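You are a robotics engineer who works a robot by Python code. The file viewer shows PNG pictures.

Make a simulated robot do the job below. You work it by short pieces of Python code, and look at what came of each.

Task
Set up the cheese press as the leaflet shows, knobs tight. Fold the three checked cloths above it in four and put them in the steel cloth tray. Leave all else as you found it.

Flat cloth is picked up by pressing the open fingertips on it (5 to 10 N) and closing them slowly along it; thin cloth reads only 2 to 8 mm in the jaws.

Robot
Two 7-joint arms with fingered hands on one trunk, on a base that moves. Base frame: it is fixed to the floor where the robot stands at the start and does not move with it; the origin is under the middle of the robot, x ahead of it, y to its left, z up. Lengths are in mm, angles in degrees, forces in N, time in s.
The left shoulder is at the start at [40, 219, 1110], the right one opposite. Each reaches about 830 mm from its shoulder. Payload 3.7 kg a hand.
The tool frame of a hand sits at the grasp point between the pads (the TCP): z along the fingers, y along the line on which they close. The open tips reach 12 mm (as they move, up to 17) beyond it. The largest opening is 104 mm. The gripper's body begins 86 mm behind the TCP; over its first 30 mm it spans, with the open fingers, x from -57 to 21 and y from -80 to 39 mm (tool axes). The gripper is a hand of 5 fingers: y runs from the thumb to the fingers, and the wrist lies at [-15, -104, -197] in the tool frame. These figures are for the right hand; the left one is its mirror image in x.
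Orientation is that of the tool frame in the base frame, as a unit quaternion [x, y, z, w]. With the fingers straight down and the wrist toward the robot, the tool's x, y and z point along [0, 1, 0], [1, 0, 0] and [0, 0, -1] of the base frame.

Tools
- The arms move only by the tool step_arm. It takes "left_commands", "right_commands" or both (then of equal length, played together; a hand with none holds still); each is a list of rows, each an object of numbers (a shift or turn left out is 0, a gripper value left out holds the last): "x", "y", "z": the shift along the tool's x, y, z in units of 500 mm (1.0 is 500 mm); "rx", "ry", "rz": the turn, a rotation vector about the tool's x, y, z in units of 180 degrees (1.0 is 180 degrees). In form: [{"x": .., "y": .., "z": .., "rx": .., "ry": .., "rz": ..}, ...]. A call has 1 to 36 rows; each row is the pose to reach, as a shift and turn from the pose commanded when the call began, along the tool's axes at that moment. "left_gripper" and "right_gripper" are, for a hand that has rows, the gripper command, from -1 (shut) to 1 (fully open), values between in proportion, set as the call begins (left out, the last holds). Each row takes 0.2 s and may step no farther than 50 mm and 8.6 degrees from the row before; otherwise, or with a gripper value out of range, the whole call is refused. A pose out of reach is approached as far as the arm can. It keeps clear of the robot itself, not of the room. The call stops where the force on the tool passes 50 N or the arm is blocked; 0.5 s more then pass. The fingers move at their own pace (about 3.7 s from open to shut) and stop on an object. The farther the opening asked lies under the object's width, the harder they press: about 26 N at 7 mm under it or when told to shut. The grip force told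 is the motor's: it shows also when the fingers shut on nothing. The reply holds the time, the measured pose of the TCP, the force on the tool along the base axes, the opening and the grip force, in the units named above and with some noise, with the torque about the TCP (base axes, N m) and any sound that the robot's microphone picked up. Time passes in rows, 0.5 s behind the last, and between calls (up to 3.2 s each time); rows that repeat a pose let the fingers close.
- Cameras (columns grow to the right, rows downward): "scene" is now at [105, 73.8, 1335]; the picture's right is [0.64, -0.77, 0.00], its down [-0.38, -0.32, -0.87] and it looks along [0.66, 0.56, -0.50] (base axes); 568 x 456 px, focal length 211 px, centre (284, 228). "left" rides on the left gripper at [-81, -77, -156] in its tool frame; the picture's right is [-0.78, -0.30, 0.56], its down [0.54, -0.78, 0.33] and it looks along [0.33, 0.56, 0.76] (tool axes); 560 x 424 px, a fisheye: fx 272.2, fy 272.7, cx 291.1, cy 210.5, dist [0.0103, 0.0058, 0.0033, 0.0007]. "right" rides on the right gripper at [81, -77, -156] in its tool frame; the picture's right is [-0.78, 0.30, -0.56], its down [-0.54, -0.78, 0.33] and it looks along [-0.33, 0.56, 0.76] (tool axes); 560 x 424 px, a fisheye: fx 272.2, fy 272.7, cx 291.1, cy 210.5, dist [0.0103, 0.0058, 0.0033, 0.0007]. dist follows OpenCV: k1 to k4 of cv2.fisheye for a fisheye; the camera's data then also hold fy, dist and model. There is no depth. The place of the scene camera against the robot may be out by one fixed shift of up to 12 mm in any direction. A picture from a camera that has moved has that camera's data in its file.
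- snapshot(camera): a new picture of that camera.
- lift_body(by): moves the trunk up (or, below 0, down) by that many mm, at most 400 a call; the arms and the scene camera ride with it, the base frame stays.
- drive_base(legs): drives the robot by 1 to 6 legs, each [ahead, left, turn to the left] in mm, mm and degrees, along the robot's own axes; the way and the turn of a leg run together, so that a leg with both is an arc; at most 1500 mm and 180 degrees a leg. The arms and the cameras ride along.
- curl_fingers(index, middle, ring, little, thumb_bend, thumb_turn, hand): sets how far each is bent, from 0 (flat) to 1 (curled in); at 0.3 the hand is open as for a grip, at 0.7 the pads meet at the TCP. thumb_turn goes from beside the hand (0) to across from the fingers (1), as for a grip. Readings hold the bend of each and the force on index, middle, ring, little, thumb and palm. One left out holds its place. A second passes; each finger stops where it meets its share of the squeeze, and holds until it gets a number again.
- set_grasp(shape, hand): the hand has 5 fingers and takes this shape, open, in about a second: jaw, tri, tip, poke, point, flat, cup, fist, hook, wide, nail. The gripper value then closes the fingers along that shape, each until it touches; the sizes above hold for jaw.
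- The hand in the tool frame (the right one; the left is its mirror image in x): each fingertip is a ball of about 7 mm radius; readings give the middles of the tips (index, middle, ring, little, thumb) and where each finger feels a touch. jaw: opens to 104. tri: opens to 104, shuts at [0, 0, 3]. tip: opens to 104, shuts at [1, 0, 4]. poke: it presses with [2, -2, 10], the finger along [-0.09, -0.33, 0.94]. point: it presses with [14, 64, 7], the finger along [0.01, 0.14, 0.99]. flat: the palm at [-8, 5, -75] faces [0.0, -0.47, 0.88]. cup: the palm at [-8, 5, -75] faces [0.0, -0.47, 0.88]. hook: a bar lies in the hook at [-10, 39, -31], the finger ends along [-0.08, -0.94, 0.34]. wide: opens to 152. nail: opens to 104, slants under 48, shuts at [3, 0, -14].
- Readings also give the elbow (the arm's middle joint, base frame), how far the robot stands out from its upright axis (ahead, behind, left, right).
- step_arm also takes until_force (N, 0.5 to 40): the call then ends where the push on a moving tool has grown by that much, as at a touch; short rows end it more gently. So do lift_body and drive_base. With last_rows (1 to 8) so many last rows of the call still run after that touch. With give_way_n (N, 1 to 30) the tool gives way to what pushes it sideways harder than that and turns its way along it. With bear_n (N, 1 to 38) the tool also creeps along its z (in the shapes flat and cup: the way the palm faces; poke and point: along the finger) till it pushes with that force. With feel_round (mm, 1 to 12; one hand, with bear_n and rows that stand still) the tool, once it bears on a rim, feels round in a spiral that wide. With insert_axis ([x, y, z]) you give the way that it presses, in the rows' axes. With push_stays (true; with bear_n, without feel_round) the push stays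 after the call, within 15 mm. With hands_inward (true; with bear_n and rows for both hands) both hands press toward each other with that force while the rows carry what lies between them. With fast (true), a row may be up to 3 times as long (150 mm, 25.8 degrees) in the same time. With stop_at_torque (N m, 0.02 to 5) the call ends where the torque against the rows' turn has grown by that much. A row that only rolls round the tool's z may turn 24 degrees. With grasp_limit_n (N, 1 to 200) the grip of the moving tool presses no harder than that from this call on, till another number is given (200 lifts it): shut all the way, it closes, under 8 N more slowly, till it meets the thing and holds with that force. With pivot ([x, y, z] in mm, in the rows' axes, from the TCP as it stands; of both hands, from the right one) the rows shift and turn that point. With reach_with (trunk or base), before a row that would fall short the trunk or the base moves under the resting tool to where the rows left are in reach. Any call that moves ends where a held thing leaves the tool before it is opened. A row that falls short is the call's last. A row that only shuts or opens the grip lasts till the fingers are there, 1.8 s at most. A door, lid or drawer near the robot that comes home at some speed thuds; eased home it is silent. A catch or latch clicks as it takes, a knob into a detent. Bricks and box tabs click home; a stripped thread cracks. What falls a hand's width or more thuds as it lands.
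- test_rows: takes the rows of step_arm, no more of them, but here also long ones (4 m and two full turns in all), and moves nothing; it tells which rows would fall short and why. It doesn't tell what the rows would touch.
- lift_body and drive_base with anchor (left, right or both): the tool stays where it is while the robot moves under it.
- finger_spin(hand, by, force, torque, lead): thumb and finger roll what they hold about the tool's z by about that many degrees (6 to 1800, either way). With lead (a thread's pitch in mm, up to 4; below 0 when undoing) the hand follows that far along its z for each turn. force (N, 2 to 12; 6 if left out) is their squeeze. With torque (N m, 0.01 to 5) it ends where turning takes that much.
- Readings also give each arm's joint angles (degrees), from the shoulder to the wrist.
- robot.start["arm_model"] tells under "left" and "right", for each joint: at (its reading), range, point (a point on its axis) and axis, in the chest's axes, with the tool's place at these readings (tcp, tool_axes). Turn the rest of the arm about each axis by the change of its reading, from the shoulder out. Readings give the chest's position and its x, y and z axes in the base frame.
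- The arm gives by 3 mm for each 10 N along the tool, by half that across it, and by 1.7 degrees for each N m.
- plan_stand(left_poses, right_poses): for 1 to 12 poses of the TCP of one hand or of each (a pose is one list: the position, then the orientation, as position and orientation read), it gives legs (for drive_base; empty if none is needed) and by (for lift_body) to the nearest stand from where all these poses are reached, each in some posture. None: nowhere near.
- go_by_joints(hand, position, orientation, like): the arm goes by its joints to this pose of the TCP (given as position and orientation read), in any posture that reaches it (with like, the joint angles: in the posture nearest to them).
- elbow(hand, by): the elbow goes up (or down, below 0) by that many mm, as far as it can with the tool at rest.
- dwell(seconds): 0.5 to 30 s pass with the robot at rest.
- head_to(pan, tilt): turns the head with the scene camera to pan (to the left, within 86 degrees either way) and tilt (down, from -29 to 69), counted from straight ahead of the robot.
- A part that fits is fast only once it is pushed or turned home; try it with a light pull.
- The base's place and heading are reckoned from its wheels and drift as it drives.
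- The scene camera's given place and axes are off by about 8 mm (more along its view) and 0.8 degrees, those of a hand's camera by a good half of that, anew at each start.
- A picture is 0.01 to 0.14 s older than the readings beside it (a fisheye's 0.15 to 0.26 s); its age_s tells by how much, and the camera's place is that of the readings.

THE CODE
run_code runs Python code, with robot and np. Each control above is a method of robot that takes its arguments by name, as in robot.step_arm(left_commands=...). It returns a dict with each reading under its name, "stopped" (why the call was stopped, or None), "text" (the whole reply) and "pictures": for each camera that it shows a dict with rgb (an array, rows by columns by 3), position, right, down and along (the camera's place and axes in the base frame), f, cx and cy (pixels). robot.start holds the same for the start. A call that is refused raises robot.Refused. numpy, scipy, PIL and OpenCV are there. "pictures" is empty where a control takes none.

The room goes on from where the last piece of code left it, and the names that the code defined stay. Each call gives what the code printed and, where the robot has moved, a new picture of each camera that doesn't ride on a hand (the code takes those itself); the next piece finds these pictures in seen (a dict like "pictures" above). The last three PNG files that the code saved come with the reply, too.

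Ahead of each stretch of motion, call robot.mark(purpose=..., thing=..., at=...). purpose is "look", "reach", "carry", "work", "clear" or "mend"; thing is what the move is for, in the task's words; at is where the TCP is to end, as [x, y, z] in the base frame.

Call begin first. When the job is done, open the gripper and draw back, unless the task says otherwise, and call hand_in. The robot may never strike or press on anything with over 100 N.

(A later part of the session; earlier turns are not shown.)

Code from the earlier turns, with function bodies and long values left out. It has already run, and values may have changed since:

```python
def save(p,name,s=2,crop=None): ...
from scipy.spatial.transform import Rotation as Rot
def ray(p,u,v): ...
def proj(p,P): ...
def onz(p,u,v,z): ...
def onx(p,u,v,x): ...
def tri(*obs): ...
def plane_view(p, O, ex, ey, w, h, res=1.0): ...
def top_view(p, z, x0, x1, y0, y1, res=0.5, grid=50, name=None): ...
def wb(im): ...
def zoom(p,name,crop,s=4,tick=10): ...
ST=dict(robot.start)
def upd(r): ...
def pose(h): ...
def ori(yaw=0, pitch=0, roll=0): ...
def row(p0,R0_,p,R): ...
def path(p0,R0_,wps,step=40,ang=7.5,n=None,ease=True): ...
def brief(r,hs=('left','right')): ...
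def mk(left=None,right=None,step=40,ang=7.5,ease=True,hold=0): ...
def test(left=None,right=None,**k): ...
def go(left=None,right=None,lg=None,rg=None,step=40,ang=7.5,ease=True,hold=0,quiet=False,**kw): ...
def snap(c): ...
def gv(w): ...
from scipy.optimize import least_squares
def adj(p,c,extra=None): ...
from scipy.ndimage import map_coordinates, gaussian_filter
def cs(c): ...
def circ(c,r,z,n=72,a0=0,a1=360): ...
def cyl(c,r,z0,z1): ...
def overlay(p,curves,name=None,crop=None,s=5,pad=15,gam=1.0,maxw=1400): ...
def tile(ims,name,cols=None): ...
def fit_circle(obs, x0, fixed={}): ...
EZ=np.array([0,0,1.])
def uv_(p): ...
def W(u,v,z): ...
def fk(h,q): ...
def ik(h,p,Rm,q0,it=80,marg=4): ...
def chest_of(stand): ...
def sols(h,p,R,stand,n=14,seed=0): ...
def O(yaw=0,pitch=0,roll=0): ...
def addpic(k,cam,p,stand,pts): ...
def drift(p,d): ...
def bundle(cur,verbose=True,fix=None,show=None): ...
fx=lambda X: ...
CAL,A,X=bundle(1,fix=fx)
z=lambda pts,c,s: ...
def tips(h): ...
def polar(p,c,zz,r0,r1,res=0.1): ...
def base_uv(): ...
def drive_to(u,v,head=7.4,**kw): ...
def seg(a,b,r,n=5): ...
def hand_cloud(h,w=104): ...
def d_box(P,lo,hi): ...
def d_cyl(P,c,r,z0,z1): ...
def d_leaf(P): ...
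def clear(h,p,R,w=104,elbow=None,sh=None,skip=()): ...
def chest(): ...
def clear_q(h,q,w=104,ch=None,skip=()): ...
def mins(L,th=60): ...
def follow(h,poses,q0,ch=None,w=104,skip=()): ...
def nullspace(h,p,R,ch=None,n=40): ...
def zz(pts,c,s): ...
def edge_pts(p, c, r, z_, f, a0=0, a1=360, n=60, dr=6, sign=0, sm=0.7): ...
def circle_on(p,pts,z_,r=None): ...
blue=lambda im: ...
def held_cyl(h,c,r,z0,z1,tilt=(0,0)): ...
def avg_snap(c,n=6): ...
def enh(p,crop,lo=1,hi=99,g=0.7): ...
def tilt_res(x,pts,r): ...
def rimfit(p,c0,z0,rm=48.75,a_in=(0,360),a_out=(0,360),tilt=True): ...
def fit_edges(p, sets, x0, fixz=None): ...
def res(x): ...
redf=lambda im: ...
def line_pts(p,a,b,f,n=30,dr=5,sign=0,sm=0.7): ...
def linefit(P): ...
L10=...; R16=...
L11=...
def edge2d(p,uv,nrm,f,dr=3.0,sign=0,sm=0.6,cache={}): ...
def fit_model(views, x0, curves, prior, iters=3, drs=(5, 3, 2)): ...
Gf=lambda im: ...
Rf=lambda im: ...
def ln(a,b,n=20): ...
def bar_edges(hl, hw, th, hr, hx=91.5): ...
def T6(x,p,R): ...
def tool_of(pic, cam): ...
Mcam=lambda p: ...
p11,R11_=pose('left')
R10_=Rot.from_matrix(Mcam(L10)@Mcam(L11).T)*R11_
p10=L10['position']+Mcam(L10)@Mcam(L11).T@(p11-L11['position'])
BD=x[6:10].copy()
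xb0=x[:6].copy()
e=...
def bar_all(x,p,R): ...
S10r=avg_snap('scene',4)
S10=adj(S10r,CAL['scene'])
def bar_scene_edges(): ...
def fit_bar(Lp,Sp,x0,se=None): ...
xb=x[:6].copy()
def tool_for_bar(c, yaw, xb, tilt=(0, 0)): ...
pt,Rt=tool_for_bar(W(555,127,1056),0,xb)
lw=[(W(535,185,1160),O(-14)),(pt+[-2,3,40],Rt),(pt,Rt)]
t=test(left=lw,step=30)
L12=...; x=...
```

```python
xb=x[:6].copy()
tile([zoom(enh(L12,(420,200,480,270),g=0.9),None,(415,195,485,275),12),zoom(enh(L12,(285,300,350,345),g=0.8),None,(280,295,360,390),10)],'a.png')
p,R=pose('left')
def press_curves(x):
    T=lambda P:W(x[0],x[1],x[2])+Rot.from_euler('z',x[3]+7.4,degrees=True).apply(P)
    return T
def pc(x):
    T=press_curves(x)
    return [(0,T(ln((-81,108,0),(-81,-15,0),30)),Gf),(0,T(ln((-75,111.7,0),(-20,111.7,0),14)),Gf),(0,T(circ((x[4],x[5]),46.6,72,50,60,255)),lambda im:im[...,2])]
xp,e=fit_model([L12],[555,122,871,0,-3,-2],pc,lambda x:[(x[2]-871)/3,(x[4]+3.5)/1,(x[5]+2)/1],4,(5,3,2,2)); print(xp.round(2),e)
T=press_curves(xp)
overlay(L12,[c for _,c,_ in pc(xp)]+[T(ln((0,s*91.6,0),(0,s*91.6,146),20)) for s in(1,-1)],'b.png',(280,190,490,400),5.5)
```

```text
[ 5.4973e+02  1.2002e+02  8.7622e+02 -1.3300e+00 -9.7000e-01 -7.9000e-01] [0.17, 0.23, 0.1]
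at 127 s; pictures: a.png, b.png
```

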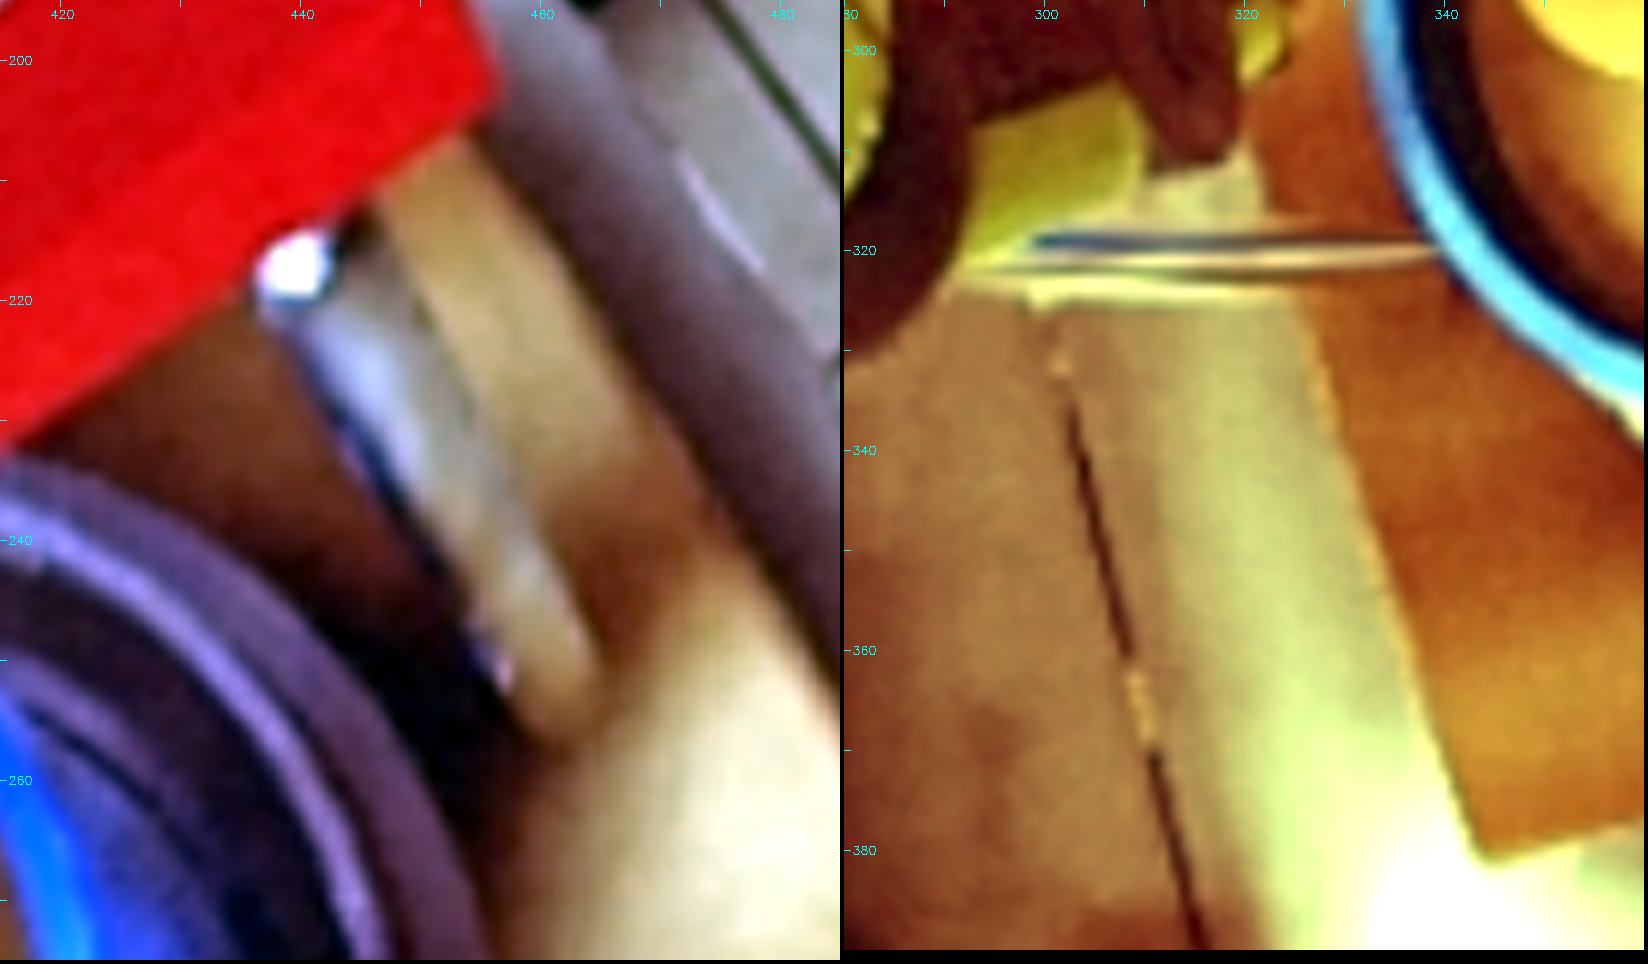

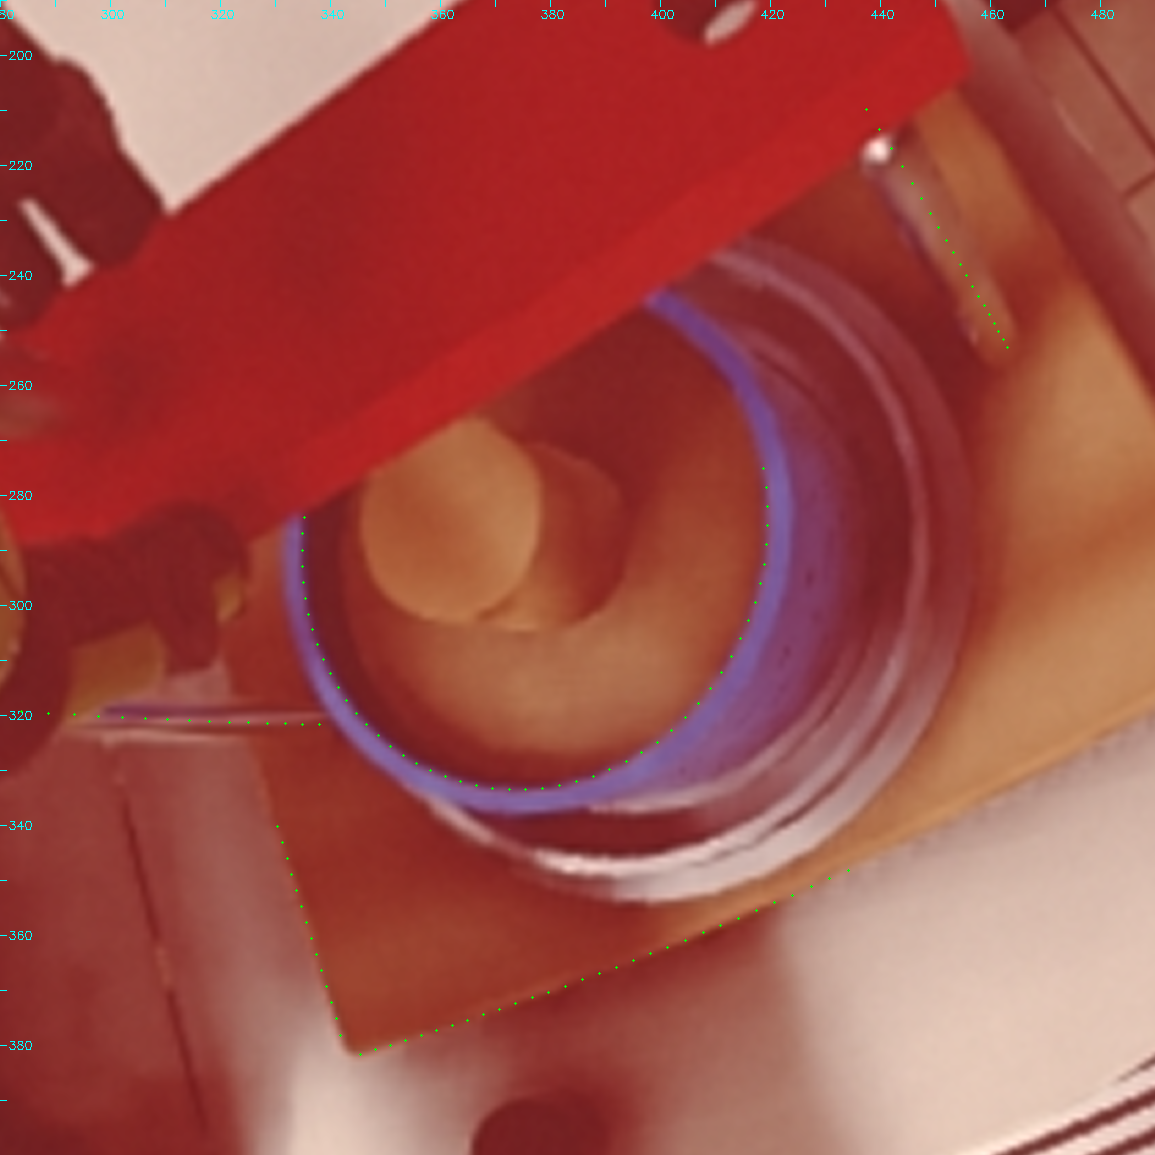

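```python
def bearing_res(P,pic,uv):
    o,d=ray(pic,*uv); n=np.cross(d,EZ); n/=np.linalg.norm(n); return (P-o)@n
def rods_at(x): 
    e=Rot.from_euler('z',x[2]+7.4,degrees=True).apply([0,91.55,0]); c=W(x[0],x[1],0); return c+e,c-e
s=least_squares(lambda x:[bearing_res(rods_at(x)[0],L12,(300,321.3)),bearing_res(rods_at(x)[1],L12,(441.7,217.3)),(x[2]+1.33)*5],[550,120,-1.3]); print(s.x.round(2))
pcx=(s.x[:2]+xp[:2])/2
pt,Rt=tool_for_bar(W(pcx[0],pcx[1],1047),-1.33,xb)
go(left=[(pt,Rt)],step=6)
L13=adj(avg_snap('left',4),CAL['left']); S12=adj(avg_snap('scene',4),CAL['scene'])
p,R=pose('left'); x,e=fit_model([L13],xb,lambda x:[(0,T6(x,p,R)(P),f) for P,f in bar_edges(*BD)],lambda x:list((x-xb)/[1,1,.5,2,.5,1]),3,(3,2,2)); print(x.round(2),e)
xp2,e=fit_model([L13],xp,pc,lambda x:[(x[2]-876)/1,(x[4]+1)/1,(x[5]+.8)/1],3,(3,2,2)); print(xp2.round(2),e)
print('holes',[uv_(T6(x,p,R)(np.array([s_*91.5,0,17.2]))) for s_ in(1,-1)])
T=press_curves(xp2)
overlay(L13,[T(ln((0,s*91.6,0),(0,s*91.6,146),20)) for s in(1,-1)],'a.png',(270,160,490,400),5); zoom(S12,'b.png',(245,220,370,295),10)
```

```text
[548.53 120.29  -1.33]
t 127.8 stopped: None
left p [532.0, 186.3, 1043.6] y [0.99 0.09 0.07] z [ 0.06  0.11 -0.99] F [0.0, 0.2, -4.0] T [-0.05, 0.01, -0.03] w 28.9 gf 26.2 ff [13.7, 6.4, 2.1, 0.0, 22.6, 0.0] q [99.8, 4.2, -91.8, 104.9, 58.9, -97.6, 95.8] el [409.0, 467.0, 1249.9]
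  >> left joints allow a turn about the tool's z of: [190.0, -90.0]
[ 4.36 -2.77 -3.16  4.11 -5.06 -0.05] [0.09, 0.05, 0.07, 0.37, 0.25]
[ 5.4947e+02  1.1838e+02  8.7482e+02 -1.7300e+00 -1.4400e+00 -6.9000e-01] [0.14, 0.19, 0.13]
holes [array([ 551.6,  212. , 1030.8]), array([ 545.8,   29.1, 1028.7])]
at 128 s; pictures: scene, a.png, b.png
```

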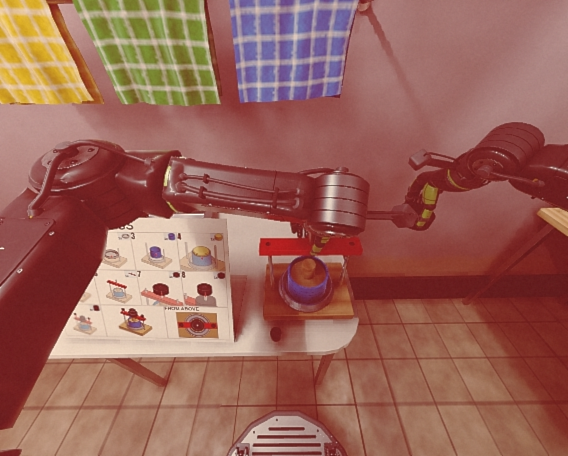

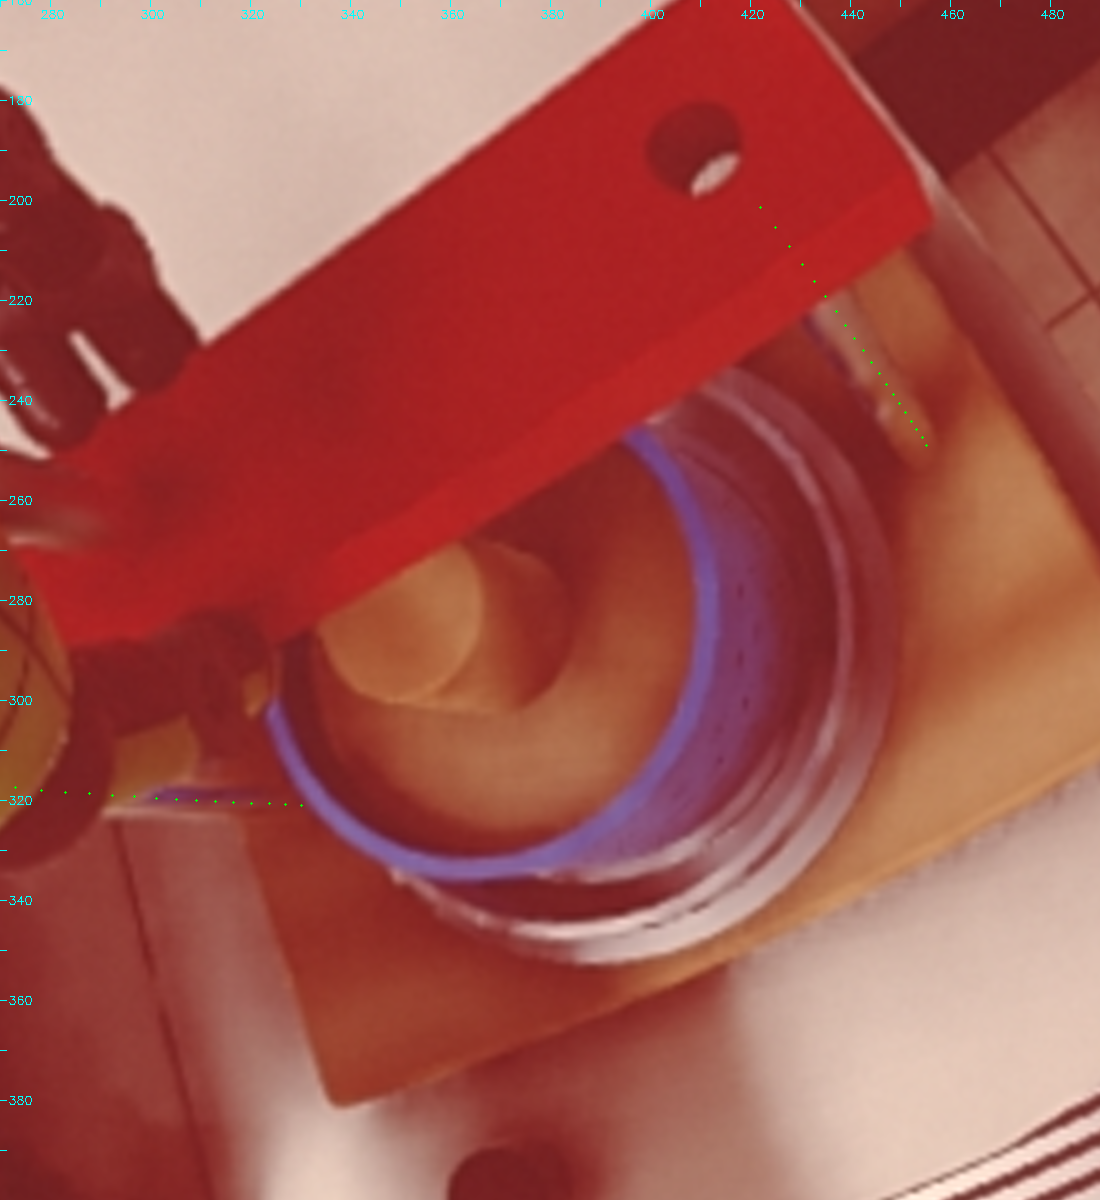

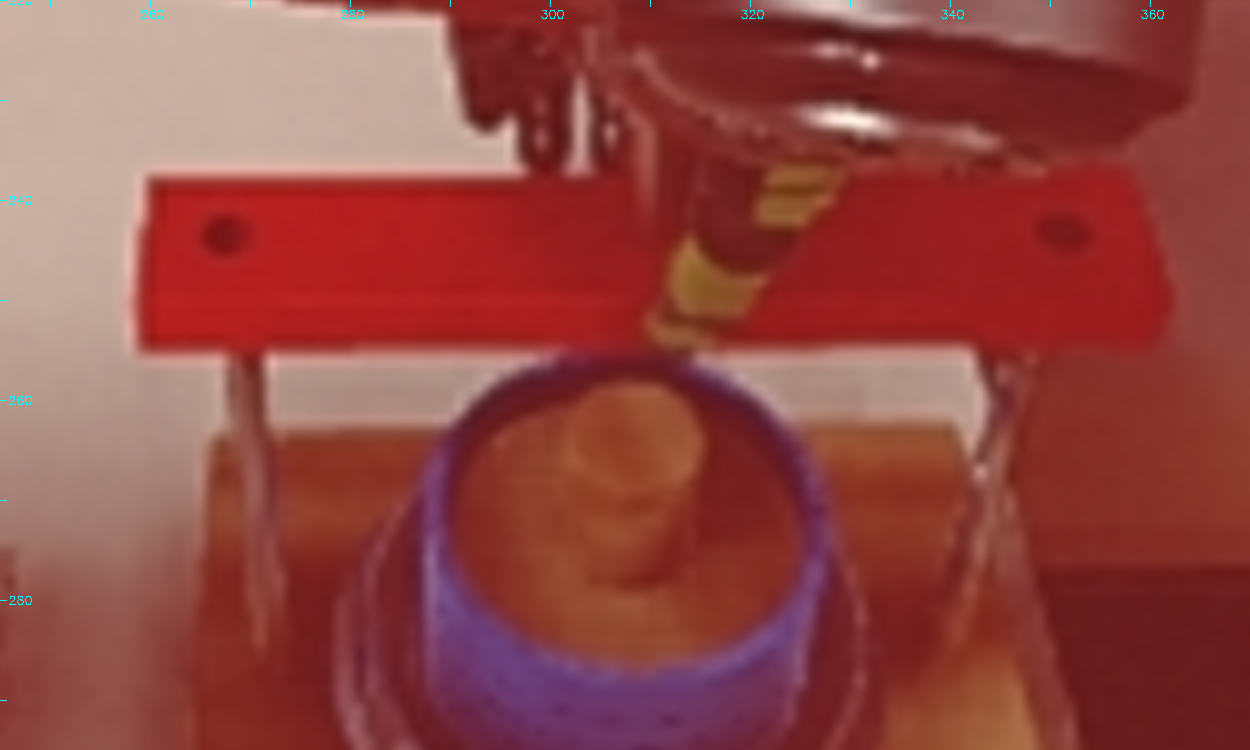

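```python
xb=x.copy()
p,R=pose('left')
pt,Rt=tool_for_bar(W(549.6,120.0,1047),-1.7,xb); print(uv_(pt),uv_(p))
r=go(left=[(pt+[0,0,-3],Rt),(pt+[0,0,-58],Rt)],step=3,until_force=3,ease=False)
L14=adj(avg_snap('left',3),CAL['left']); S13=adj(avg_snap('scene',3),CAL['scene'])
zoom(L14,'a.png',(270,130,490,380),4.5); zoom(S13,'b.png',(245,220,370,300),10)
```

```text
[ 552.5  115.8 1043.7] [ 551.6  116.2 1043.6]
t 132.2 stopped: stopped in row 19 (left hand): the force on the tool changed by as much as was asked; the commanded pose now lies on the row's line, as far along as the tool got
left p [532.3, 186.1, 993.7] y [0.99 0.09 0.07] z [ 0.06  0.09 -0.99] F [0.1, 0.2, -2.9] T [0.01, 0.01, 0.02] w 28.9 gf 25.9 ff [15.2, 5.9, 1.4, 0.1, 21.7, 0.0] q [95.1, 4.0, -96.7, 105.2, 53.6, -94.4, 99.2] el [412.1, 466.9, 1223.0]
  >> left joints allow a turn about the tool's z of: [200.0, -90.0]
  >> stopped in row 19 (left hand): the force on the tool changed by as much as was asked; the commanded pose now lies on the row's line, as far along as the tool got
at 132 s; pictures: scene, a.png, b.png
```

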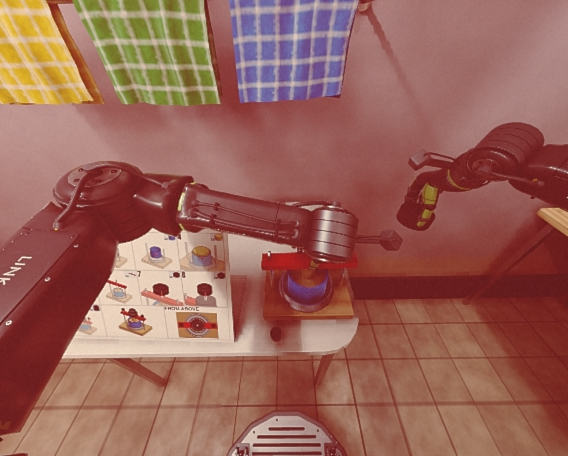

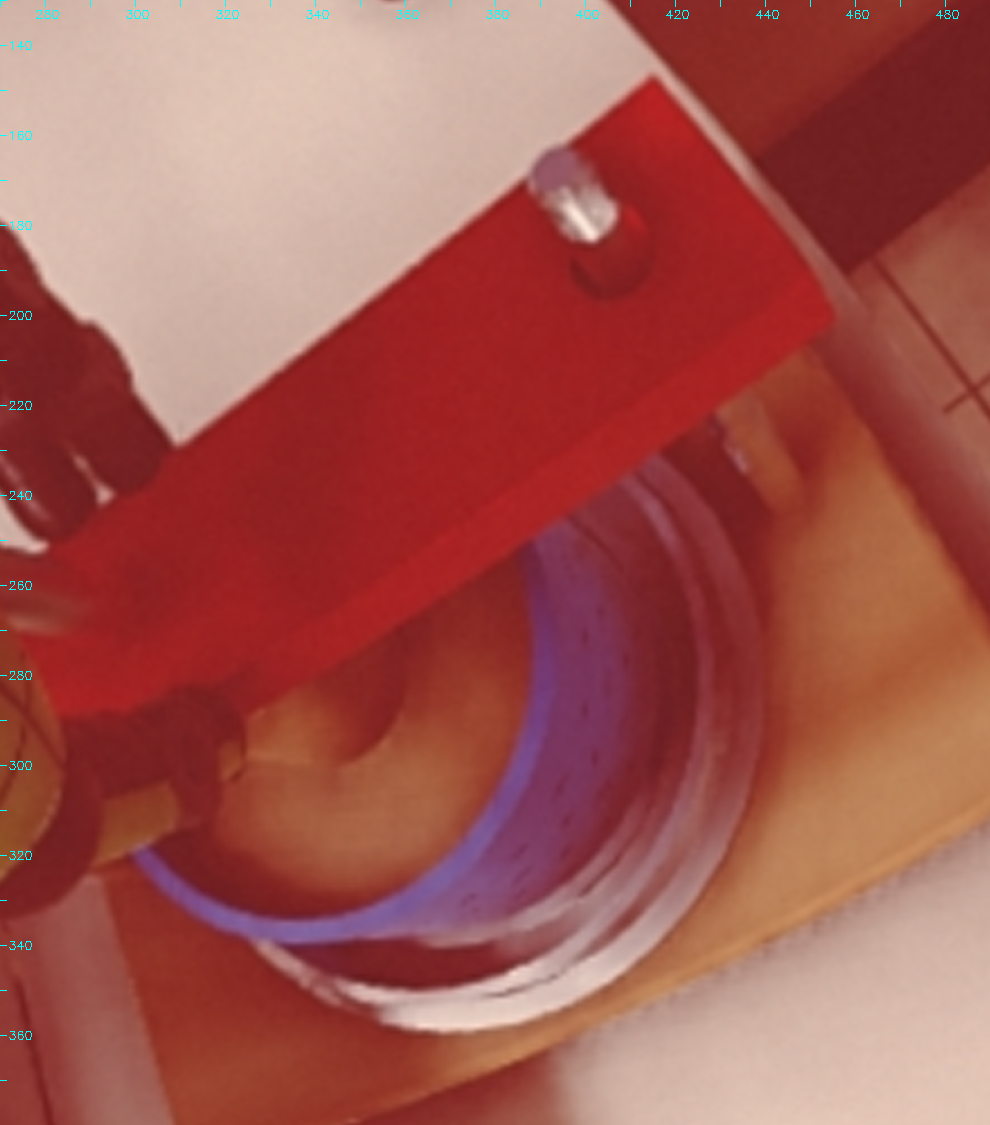

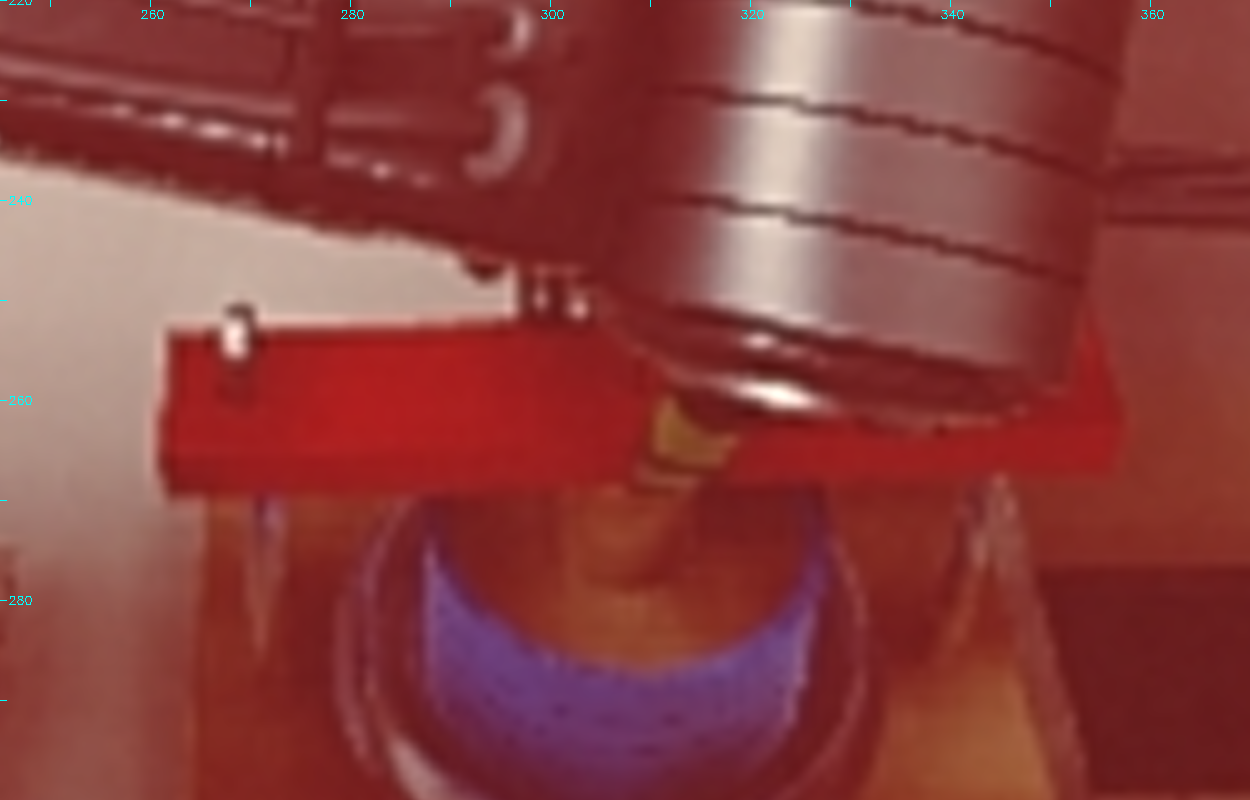

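```python
p,R=pose('left')
r=go(left=[(p,R)],hold=5,bear_n=5)
p2,R=pose('left'); print('sank',p[2]-p2[2])
if p[2]-p2[2]<3.5:
    robot.mark(purpose="clear",thing="red bar",at=[round(p2[0]),round(p2[1]),1130])
    go(left=[(p2+[0,0,1],R)],lg=gv(56),hold=4,quiet=True)
    go(left=[(p2+[0,0,70],R),(p2+W(-5,25,125),O(-12))])
    L15=adj(avg_snap('left',4),CAL['left']); S14=adj(avg_snap('scene',3),CAL['scene'])
    zoom(L15,'a.png',(280,150,480,380),5); zoom(S14,'b.png',(245,220,370,300),10)
```

```text
t 133.9 stopped: None
left p [532.9, 186.4, 992.9] y [0.99 0.09 0.07] z [ 0.06  0.09 -0.99] F [-0.5, -1.5, 1.3] T [0.08, 0.02, 0.0] w 29.0 gf 26.0 ff [14.8, 6.0, 3.6, 0.0, 22.3, 0.0] q [95.0, 4.2, -96.8, 105.2, 53.4, -94.2, 99.0] el [412.0, 467.1, 1221.9]
  >> left joints allow a turn about the tool's z of: [200.0, -90.0]
sank 0.8000000000000682
t 136.8 stopped: None
left p [523.9, 210.0, 1118.9] y [ 1.   -0.07  0.  ] z [ 0.  0. -1.] F [-0.4, 0.0, -0.4] T [0.01, -0.09, 0.01] w 56.5 gf 0.0 ff [0.1, 0.0, 0.1, 0.1, 0.0, 0.0] q [103.6, 14.9, -80.9, 108.1, 69.4, -92.8, 81.1] el [391.0, 524.0, 1274.1]
  >> left joints allow a turn about the tool's z of: [160.0, -110.0]
at 137 s; pictures: scene, a.png, b.png
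```

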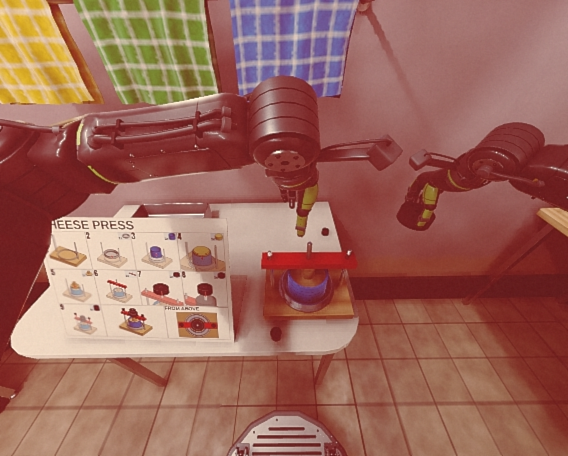

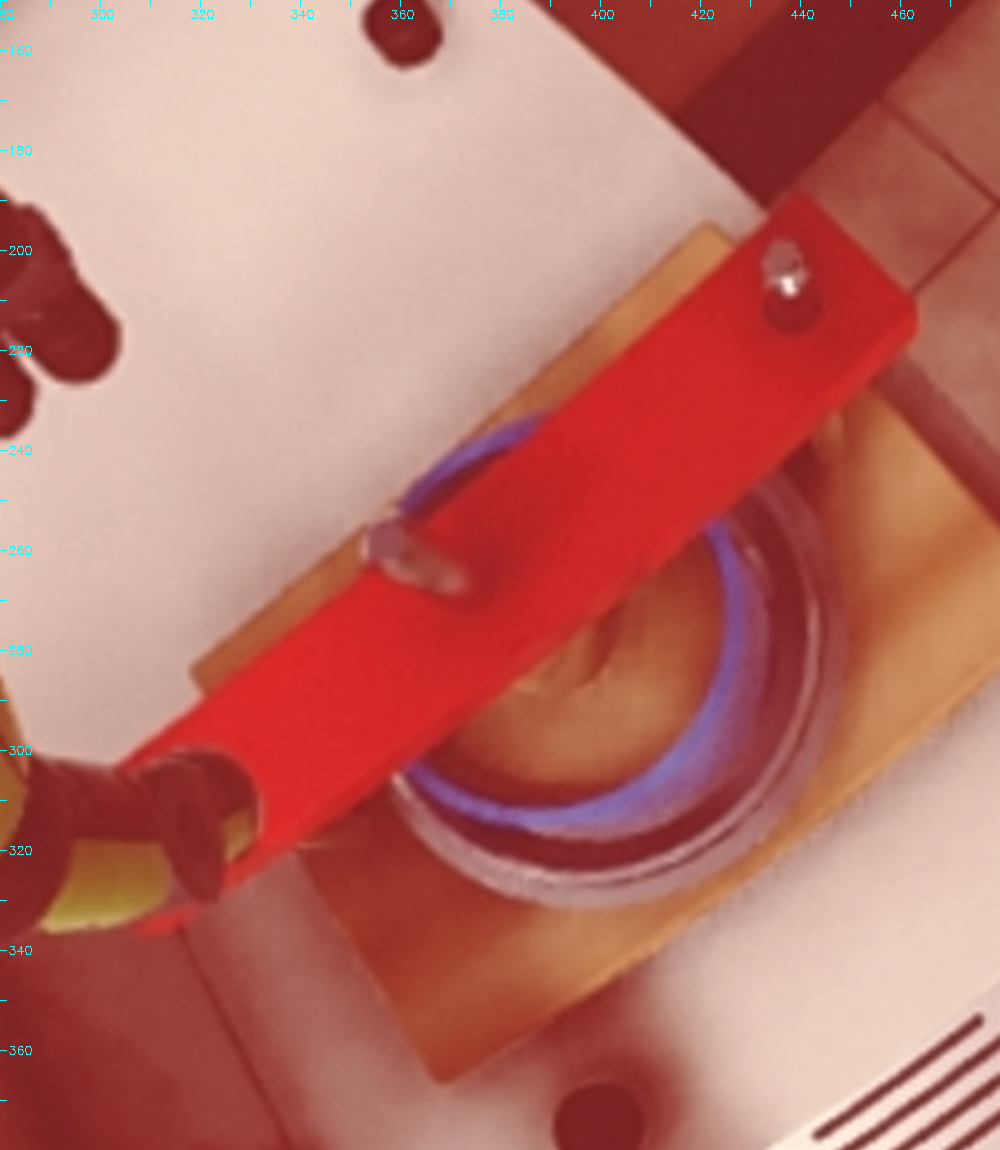

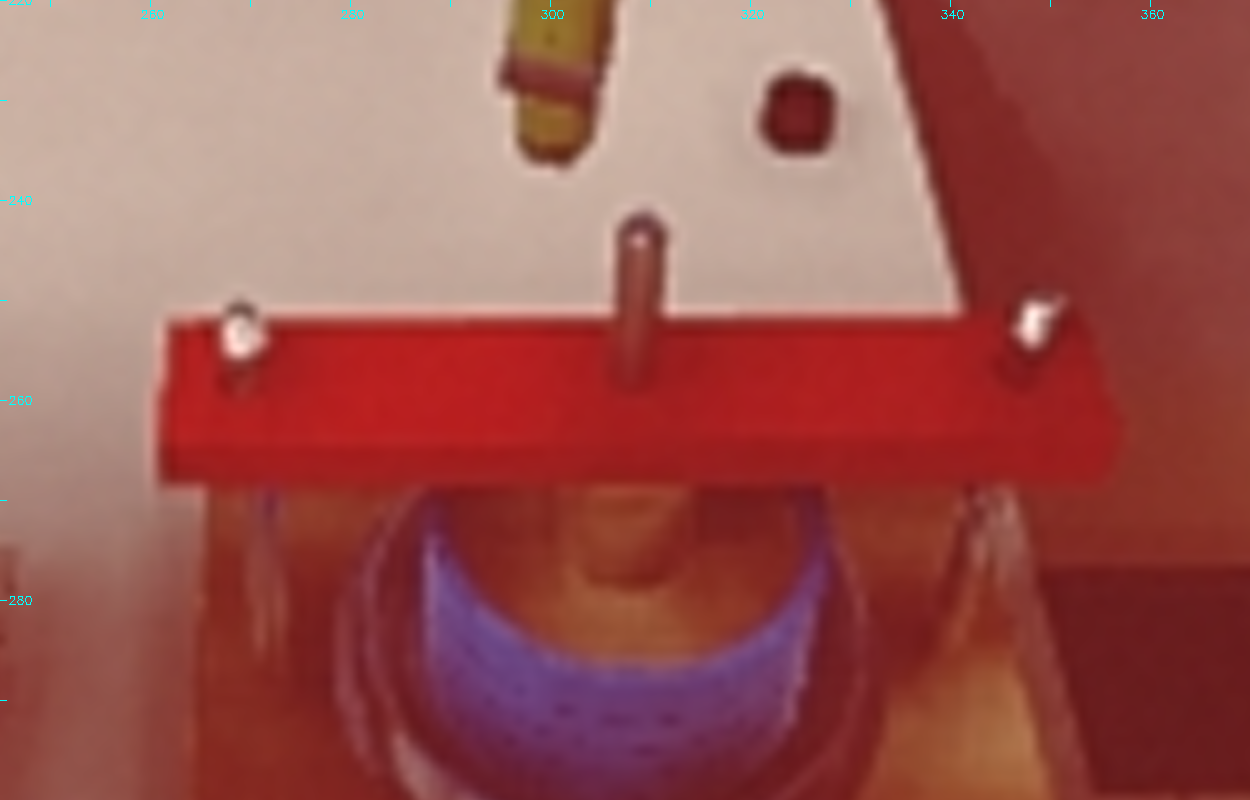

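```python
lw=[(W(530,300,1170),O(-18)),(W(540,640,1180),O(-25))]
rw=[(W(610,-100,1100),O(-5)),(W(556,55,1100),O(0))]
print(follow('left',path(*pose('left'),lw),ST['left_joint angles']),follow('right',path(*pose('right'),rw),ST['right_joint angles']))
robot.mark(purpose="carry",thing="large weight",at=W(553,124,1016).round().tolist())
t=test(left=lw,right=rw)
if 'every row' in t['text']:
    go(left=lw,right=rw,lg=gv(84)); print(ST.get('right_touch'))
    R17=adj(avg_snap('right',6),CAL['right']); S15=adj(avg_snap('scene',3),CAL['scene'])
    zoom(R17,'a.png',(100,160,360,380),5); zoom(enh(R17,(255,215,320,290),g=1),'b.png',(220,185,360,320),8)
```

```text
{'q': array([ 98.,  84., -64.,  92., 102., -87., -13.]), 'err': np.float64(0.0), 'margin': 21, 'clear': {'leaflet': 53}} {'q': array([ 105.,   44.,  -86.,  123., -109.,   89., -102.]), 'err': np.float64(0.002), 'margin': 21, 'clear': {}}
14 rows: every row is in reach
left fingertips at the last pose, as now bent (base frame): [[486.0, 689.0, 1174.0], [491.0, 705.0, 1174.0], [497.0, 721.0, 1178.0], [503.0, 735.0, 1190.0], [420.0, 716.0, 1175.0]]
right fingertips at the last pose, as now bent (base frame): [[586.0, 140.0, 1096.0], [590.0, 123.0, 1096.0], [588.0, 105.0, 1100.0], [588.0, 90.0, 1112.0], [503.0, 122.0, 1097.0]]
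t 140.8 stopped: None
left p [454.8, 705.5, 1177.6] y [ 0.95 -0.3  -0.  ] z [-0.   -0.01 -1.  ] F [0.1, 0.0, -0.1] T [0.01, 0.0, 0.0] w 85.2 gf 0.0 ff [0.0, 0.1, 0.0, 0.0, 0.0, 0.1] q [96.6, 83.5, -62.5, 92.4, 101.3, -87.8, -11.8] el [113.8, 745.0, 1213.0]
right p [544.0, 128.1, 1100.0] y [ 0.99  0.12 -0.  ] z [-0.  0. -1.] F [0.0, 0.1, -9.6] T [0.02, 0.02, 0.0] w 68.3 gf 23.7 ff [13.5, 7.4, 2.6, 0.1, 21.8, 0.1] q [104.3, 44.9, -85.1, 123.0, -109.4, 88.8, -102.9] el [401.0, -189.9, 1257.5]
  >> left joints allow a turn about the tool's z of: [60.0, -80.0]
  >> right joints allow a turn about the tool's z of: [310.0, -50.0]
[[5.4, 39.5, 3.9], [-10.3, 40.4, 4.0], [-23.9, 36.8, -0.8], None, [-0.2, -35.5, 3.4]]
at 141 s; pictures: scene, a.png, b.png
```

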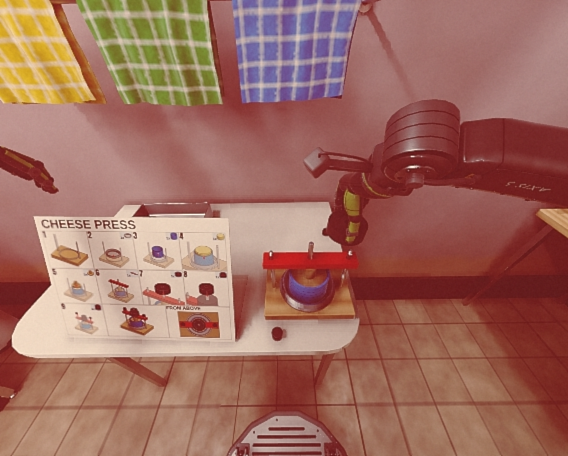

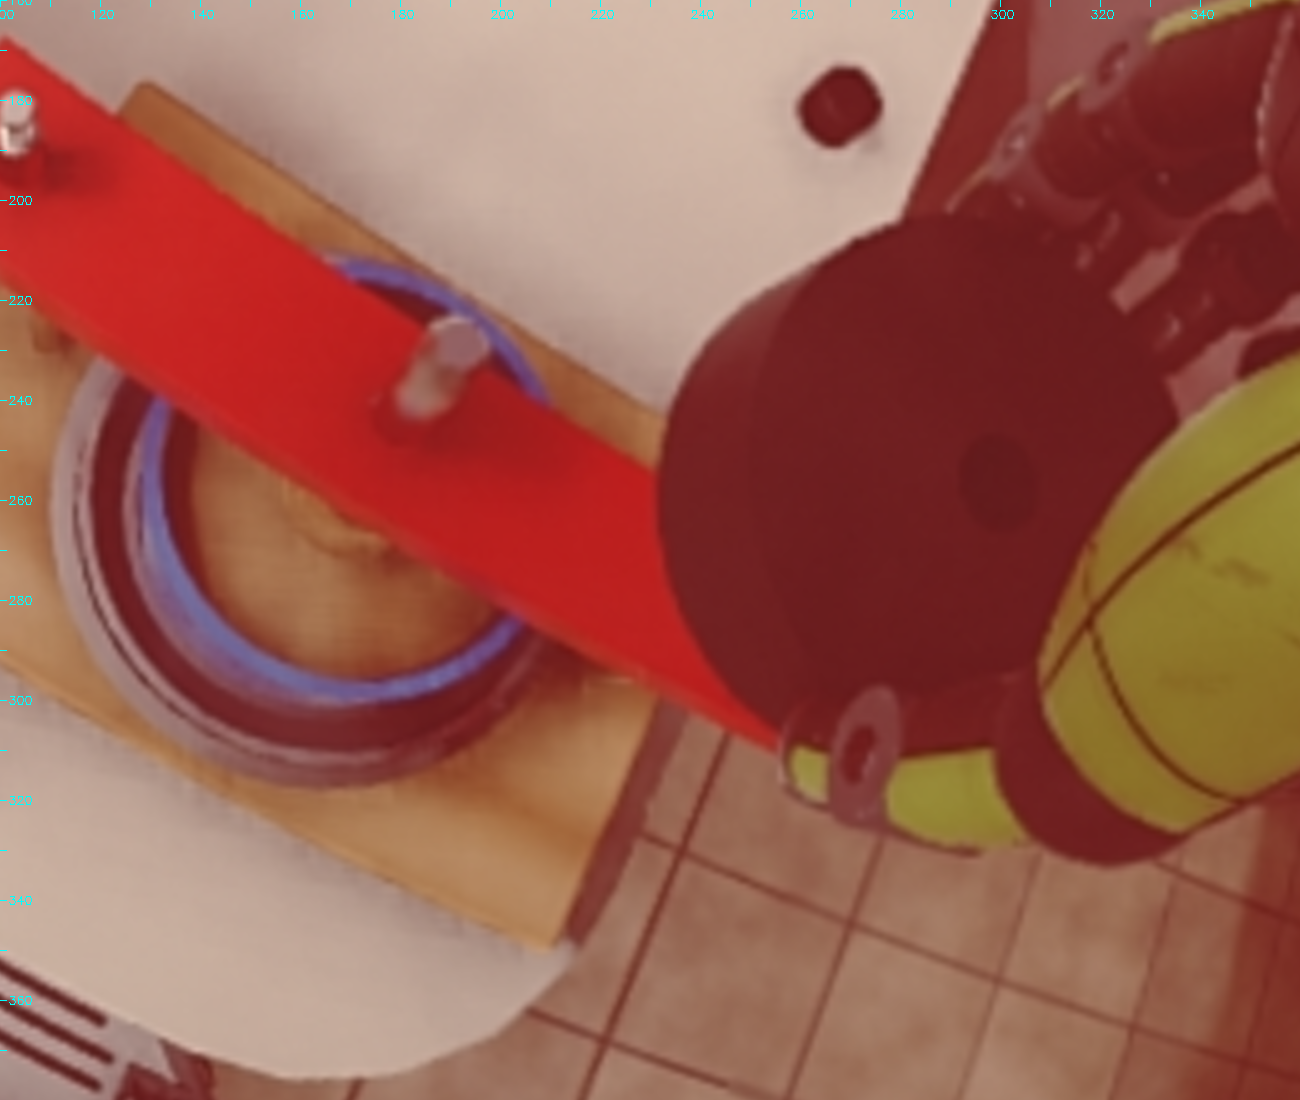

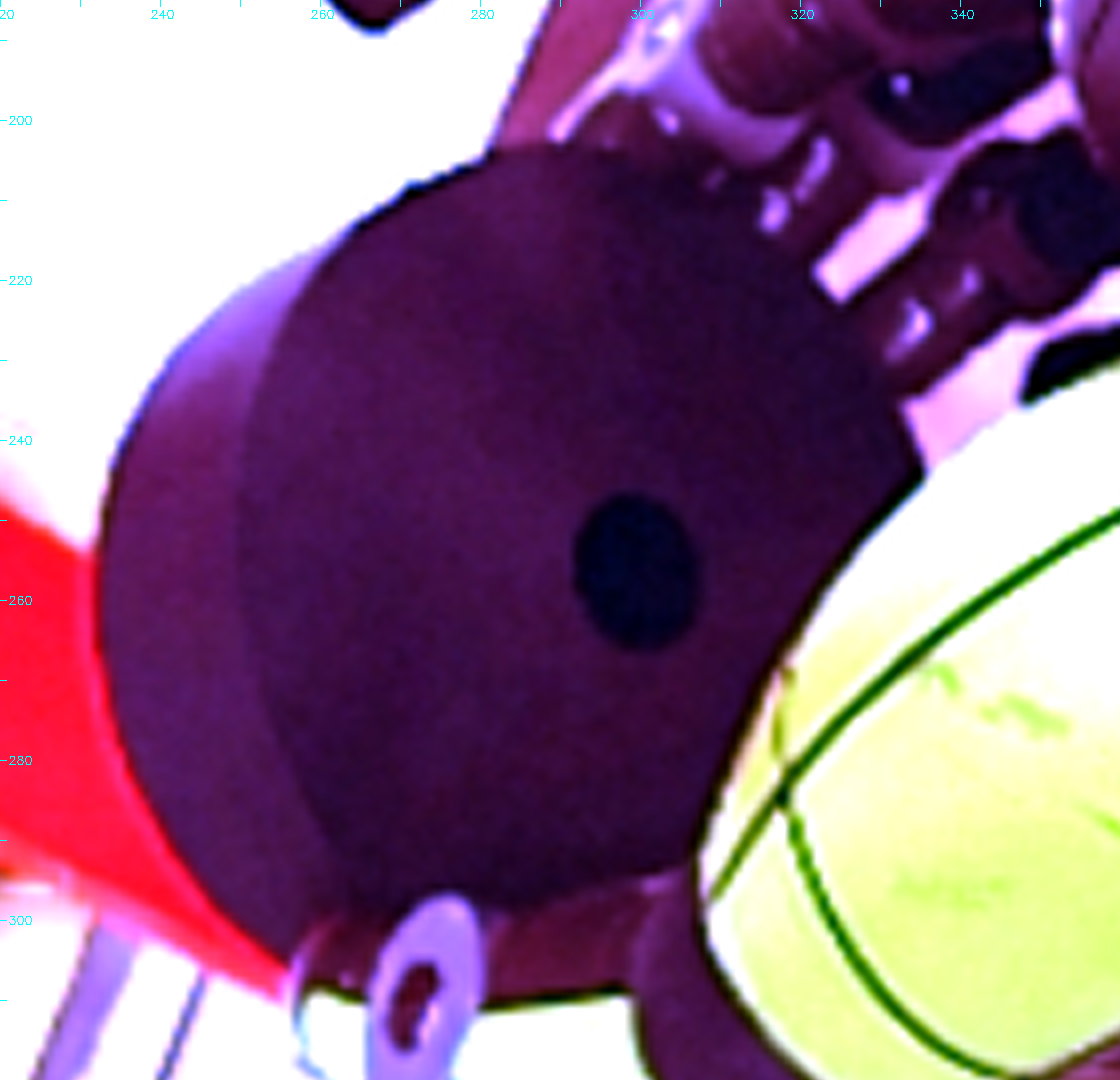

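```python
p,R=pose('right')
lum=lambda im:im.sum(-1)/3
def wcur(x,p,R,r,h,hr,mirror=False):
    T=T6([x[0],x[1],x[2],x[3],x[4],0],p,R)
    m=(lambda P:P*[-1,1,1]) if mirror else (lambda P:P)
    return [(0,T(m(circ((0,0),hr,0,20,0,342))),Rf),(0,T(m(circ((0,0),r,h,24,-75,10))),Rf),(0,T(m(circ((0,0),r,0,20,-65,10))),Rf),(0,T(m(circ((0,0),r,0,8,35,58))),Rf),(0,T(m(circ((0,0),r,0,6,140,152))),Rf)]
Rg=Rot.from_matrix(Mcam(R16)@Mcam(R17).T)*R; pg_=R16['position']+Mcam(R16)@Mcam(R17).T@(p-R17['position'])
x,e=fit_model([R16],[-3,0,-7.8,0,0,39.2,26,6.5],lambda x:wcur(x,pg_,Rg,*x[5:8]),lambda x:[(x[2]+7.8)/3,x[3]/.2,x[4]/.2,(x[5]-39.25)/.2]); print(x.round(2),e); WD=x[5:8].copy(); x0=x[:5].copy()
xw,e=fit_model([R17],x0,lambda x:wcur(x,p,R,*WD),lambda x:list((x-x0)/[2,2,1.5,5,5])); print(xw.round(2),e)
def barw(x):
    T=press_curves(x); return [(0,T(ln((18.5,80,0),(18.5,-25,0),24)),redf),(0,T(ln((-18.5,85,-17.2),(-18.5,-50,-17.2),24)),redf),(0,T(circ((0,0),4.3,48,14,-100,100)),Gf),(0,T(circ((x[4],x[5]),46.6,-49.5,30,110,240)),lambda im:im[...,2])]
xq,e=fit_model([R17],[*uv_(onz(R17,191.8,228.4,1046))[:2],998,-.5,-2,-1],barw,lambda x:[(x[2]-998)/5,(x[4]+1.5)/2,(x[5]+1)/2],4,(4,3,2,2)); print(xq.round(2),e)
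print([uv_(onz(R17,191.8,228.4,z_)) for z_ in(1042,1046,1050)], tri((R17,191.8,228.4),(S15,311,243)), uv_(tri((R17,191.8,228.4),(S15,311,243))[0]))
overlay(R17,[c for _,c,_ in barw(xq)+wcur(xw,p,R,*WD)],'a.png',(100,170,350,320),5.5); zoom(S15,'b.png',(290,230,330,270),15)
```

```text
[-2.430e+00 -2.500e+00 -8.000e+00 -3.000e-02  3.000e-02  3.925e+01
  2.698e+01  6.830e+00] [0.37, 0.1, 0.15, 0.13, 0.09]
[-2.75 -3.49 -6.32  0.17  3.21] [0.2, 0.08, 0.11, 0.19, 1.23]
[551.46 124.48 998.9   -1.42  -1.09  -3.88] [0.1, 0.1, 0.68, 0.11]
[array([ 555.1,  122.5, 1042. ]), array([ 553.6,  122.8, 1046. ]), array([ 552.1,  123.1, 1050. ])] (array([ 535.1,  193.3, 1040.9]), [0.4, 0.4]) [ 555.5  122.8 1040.9]
at 141 s; pictures: a.png, b.png
```

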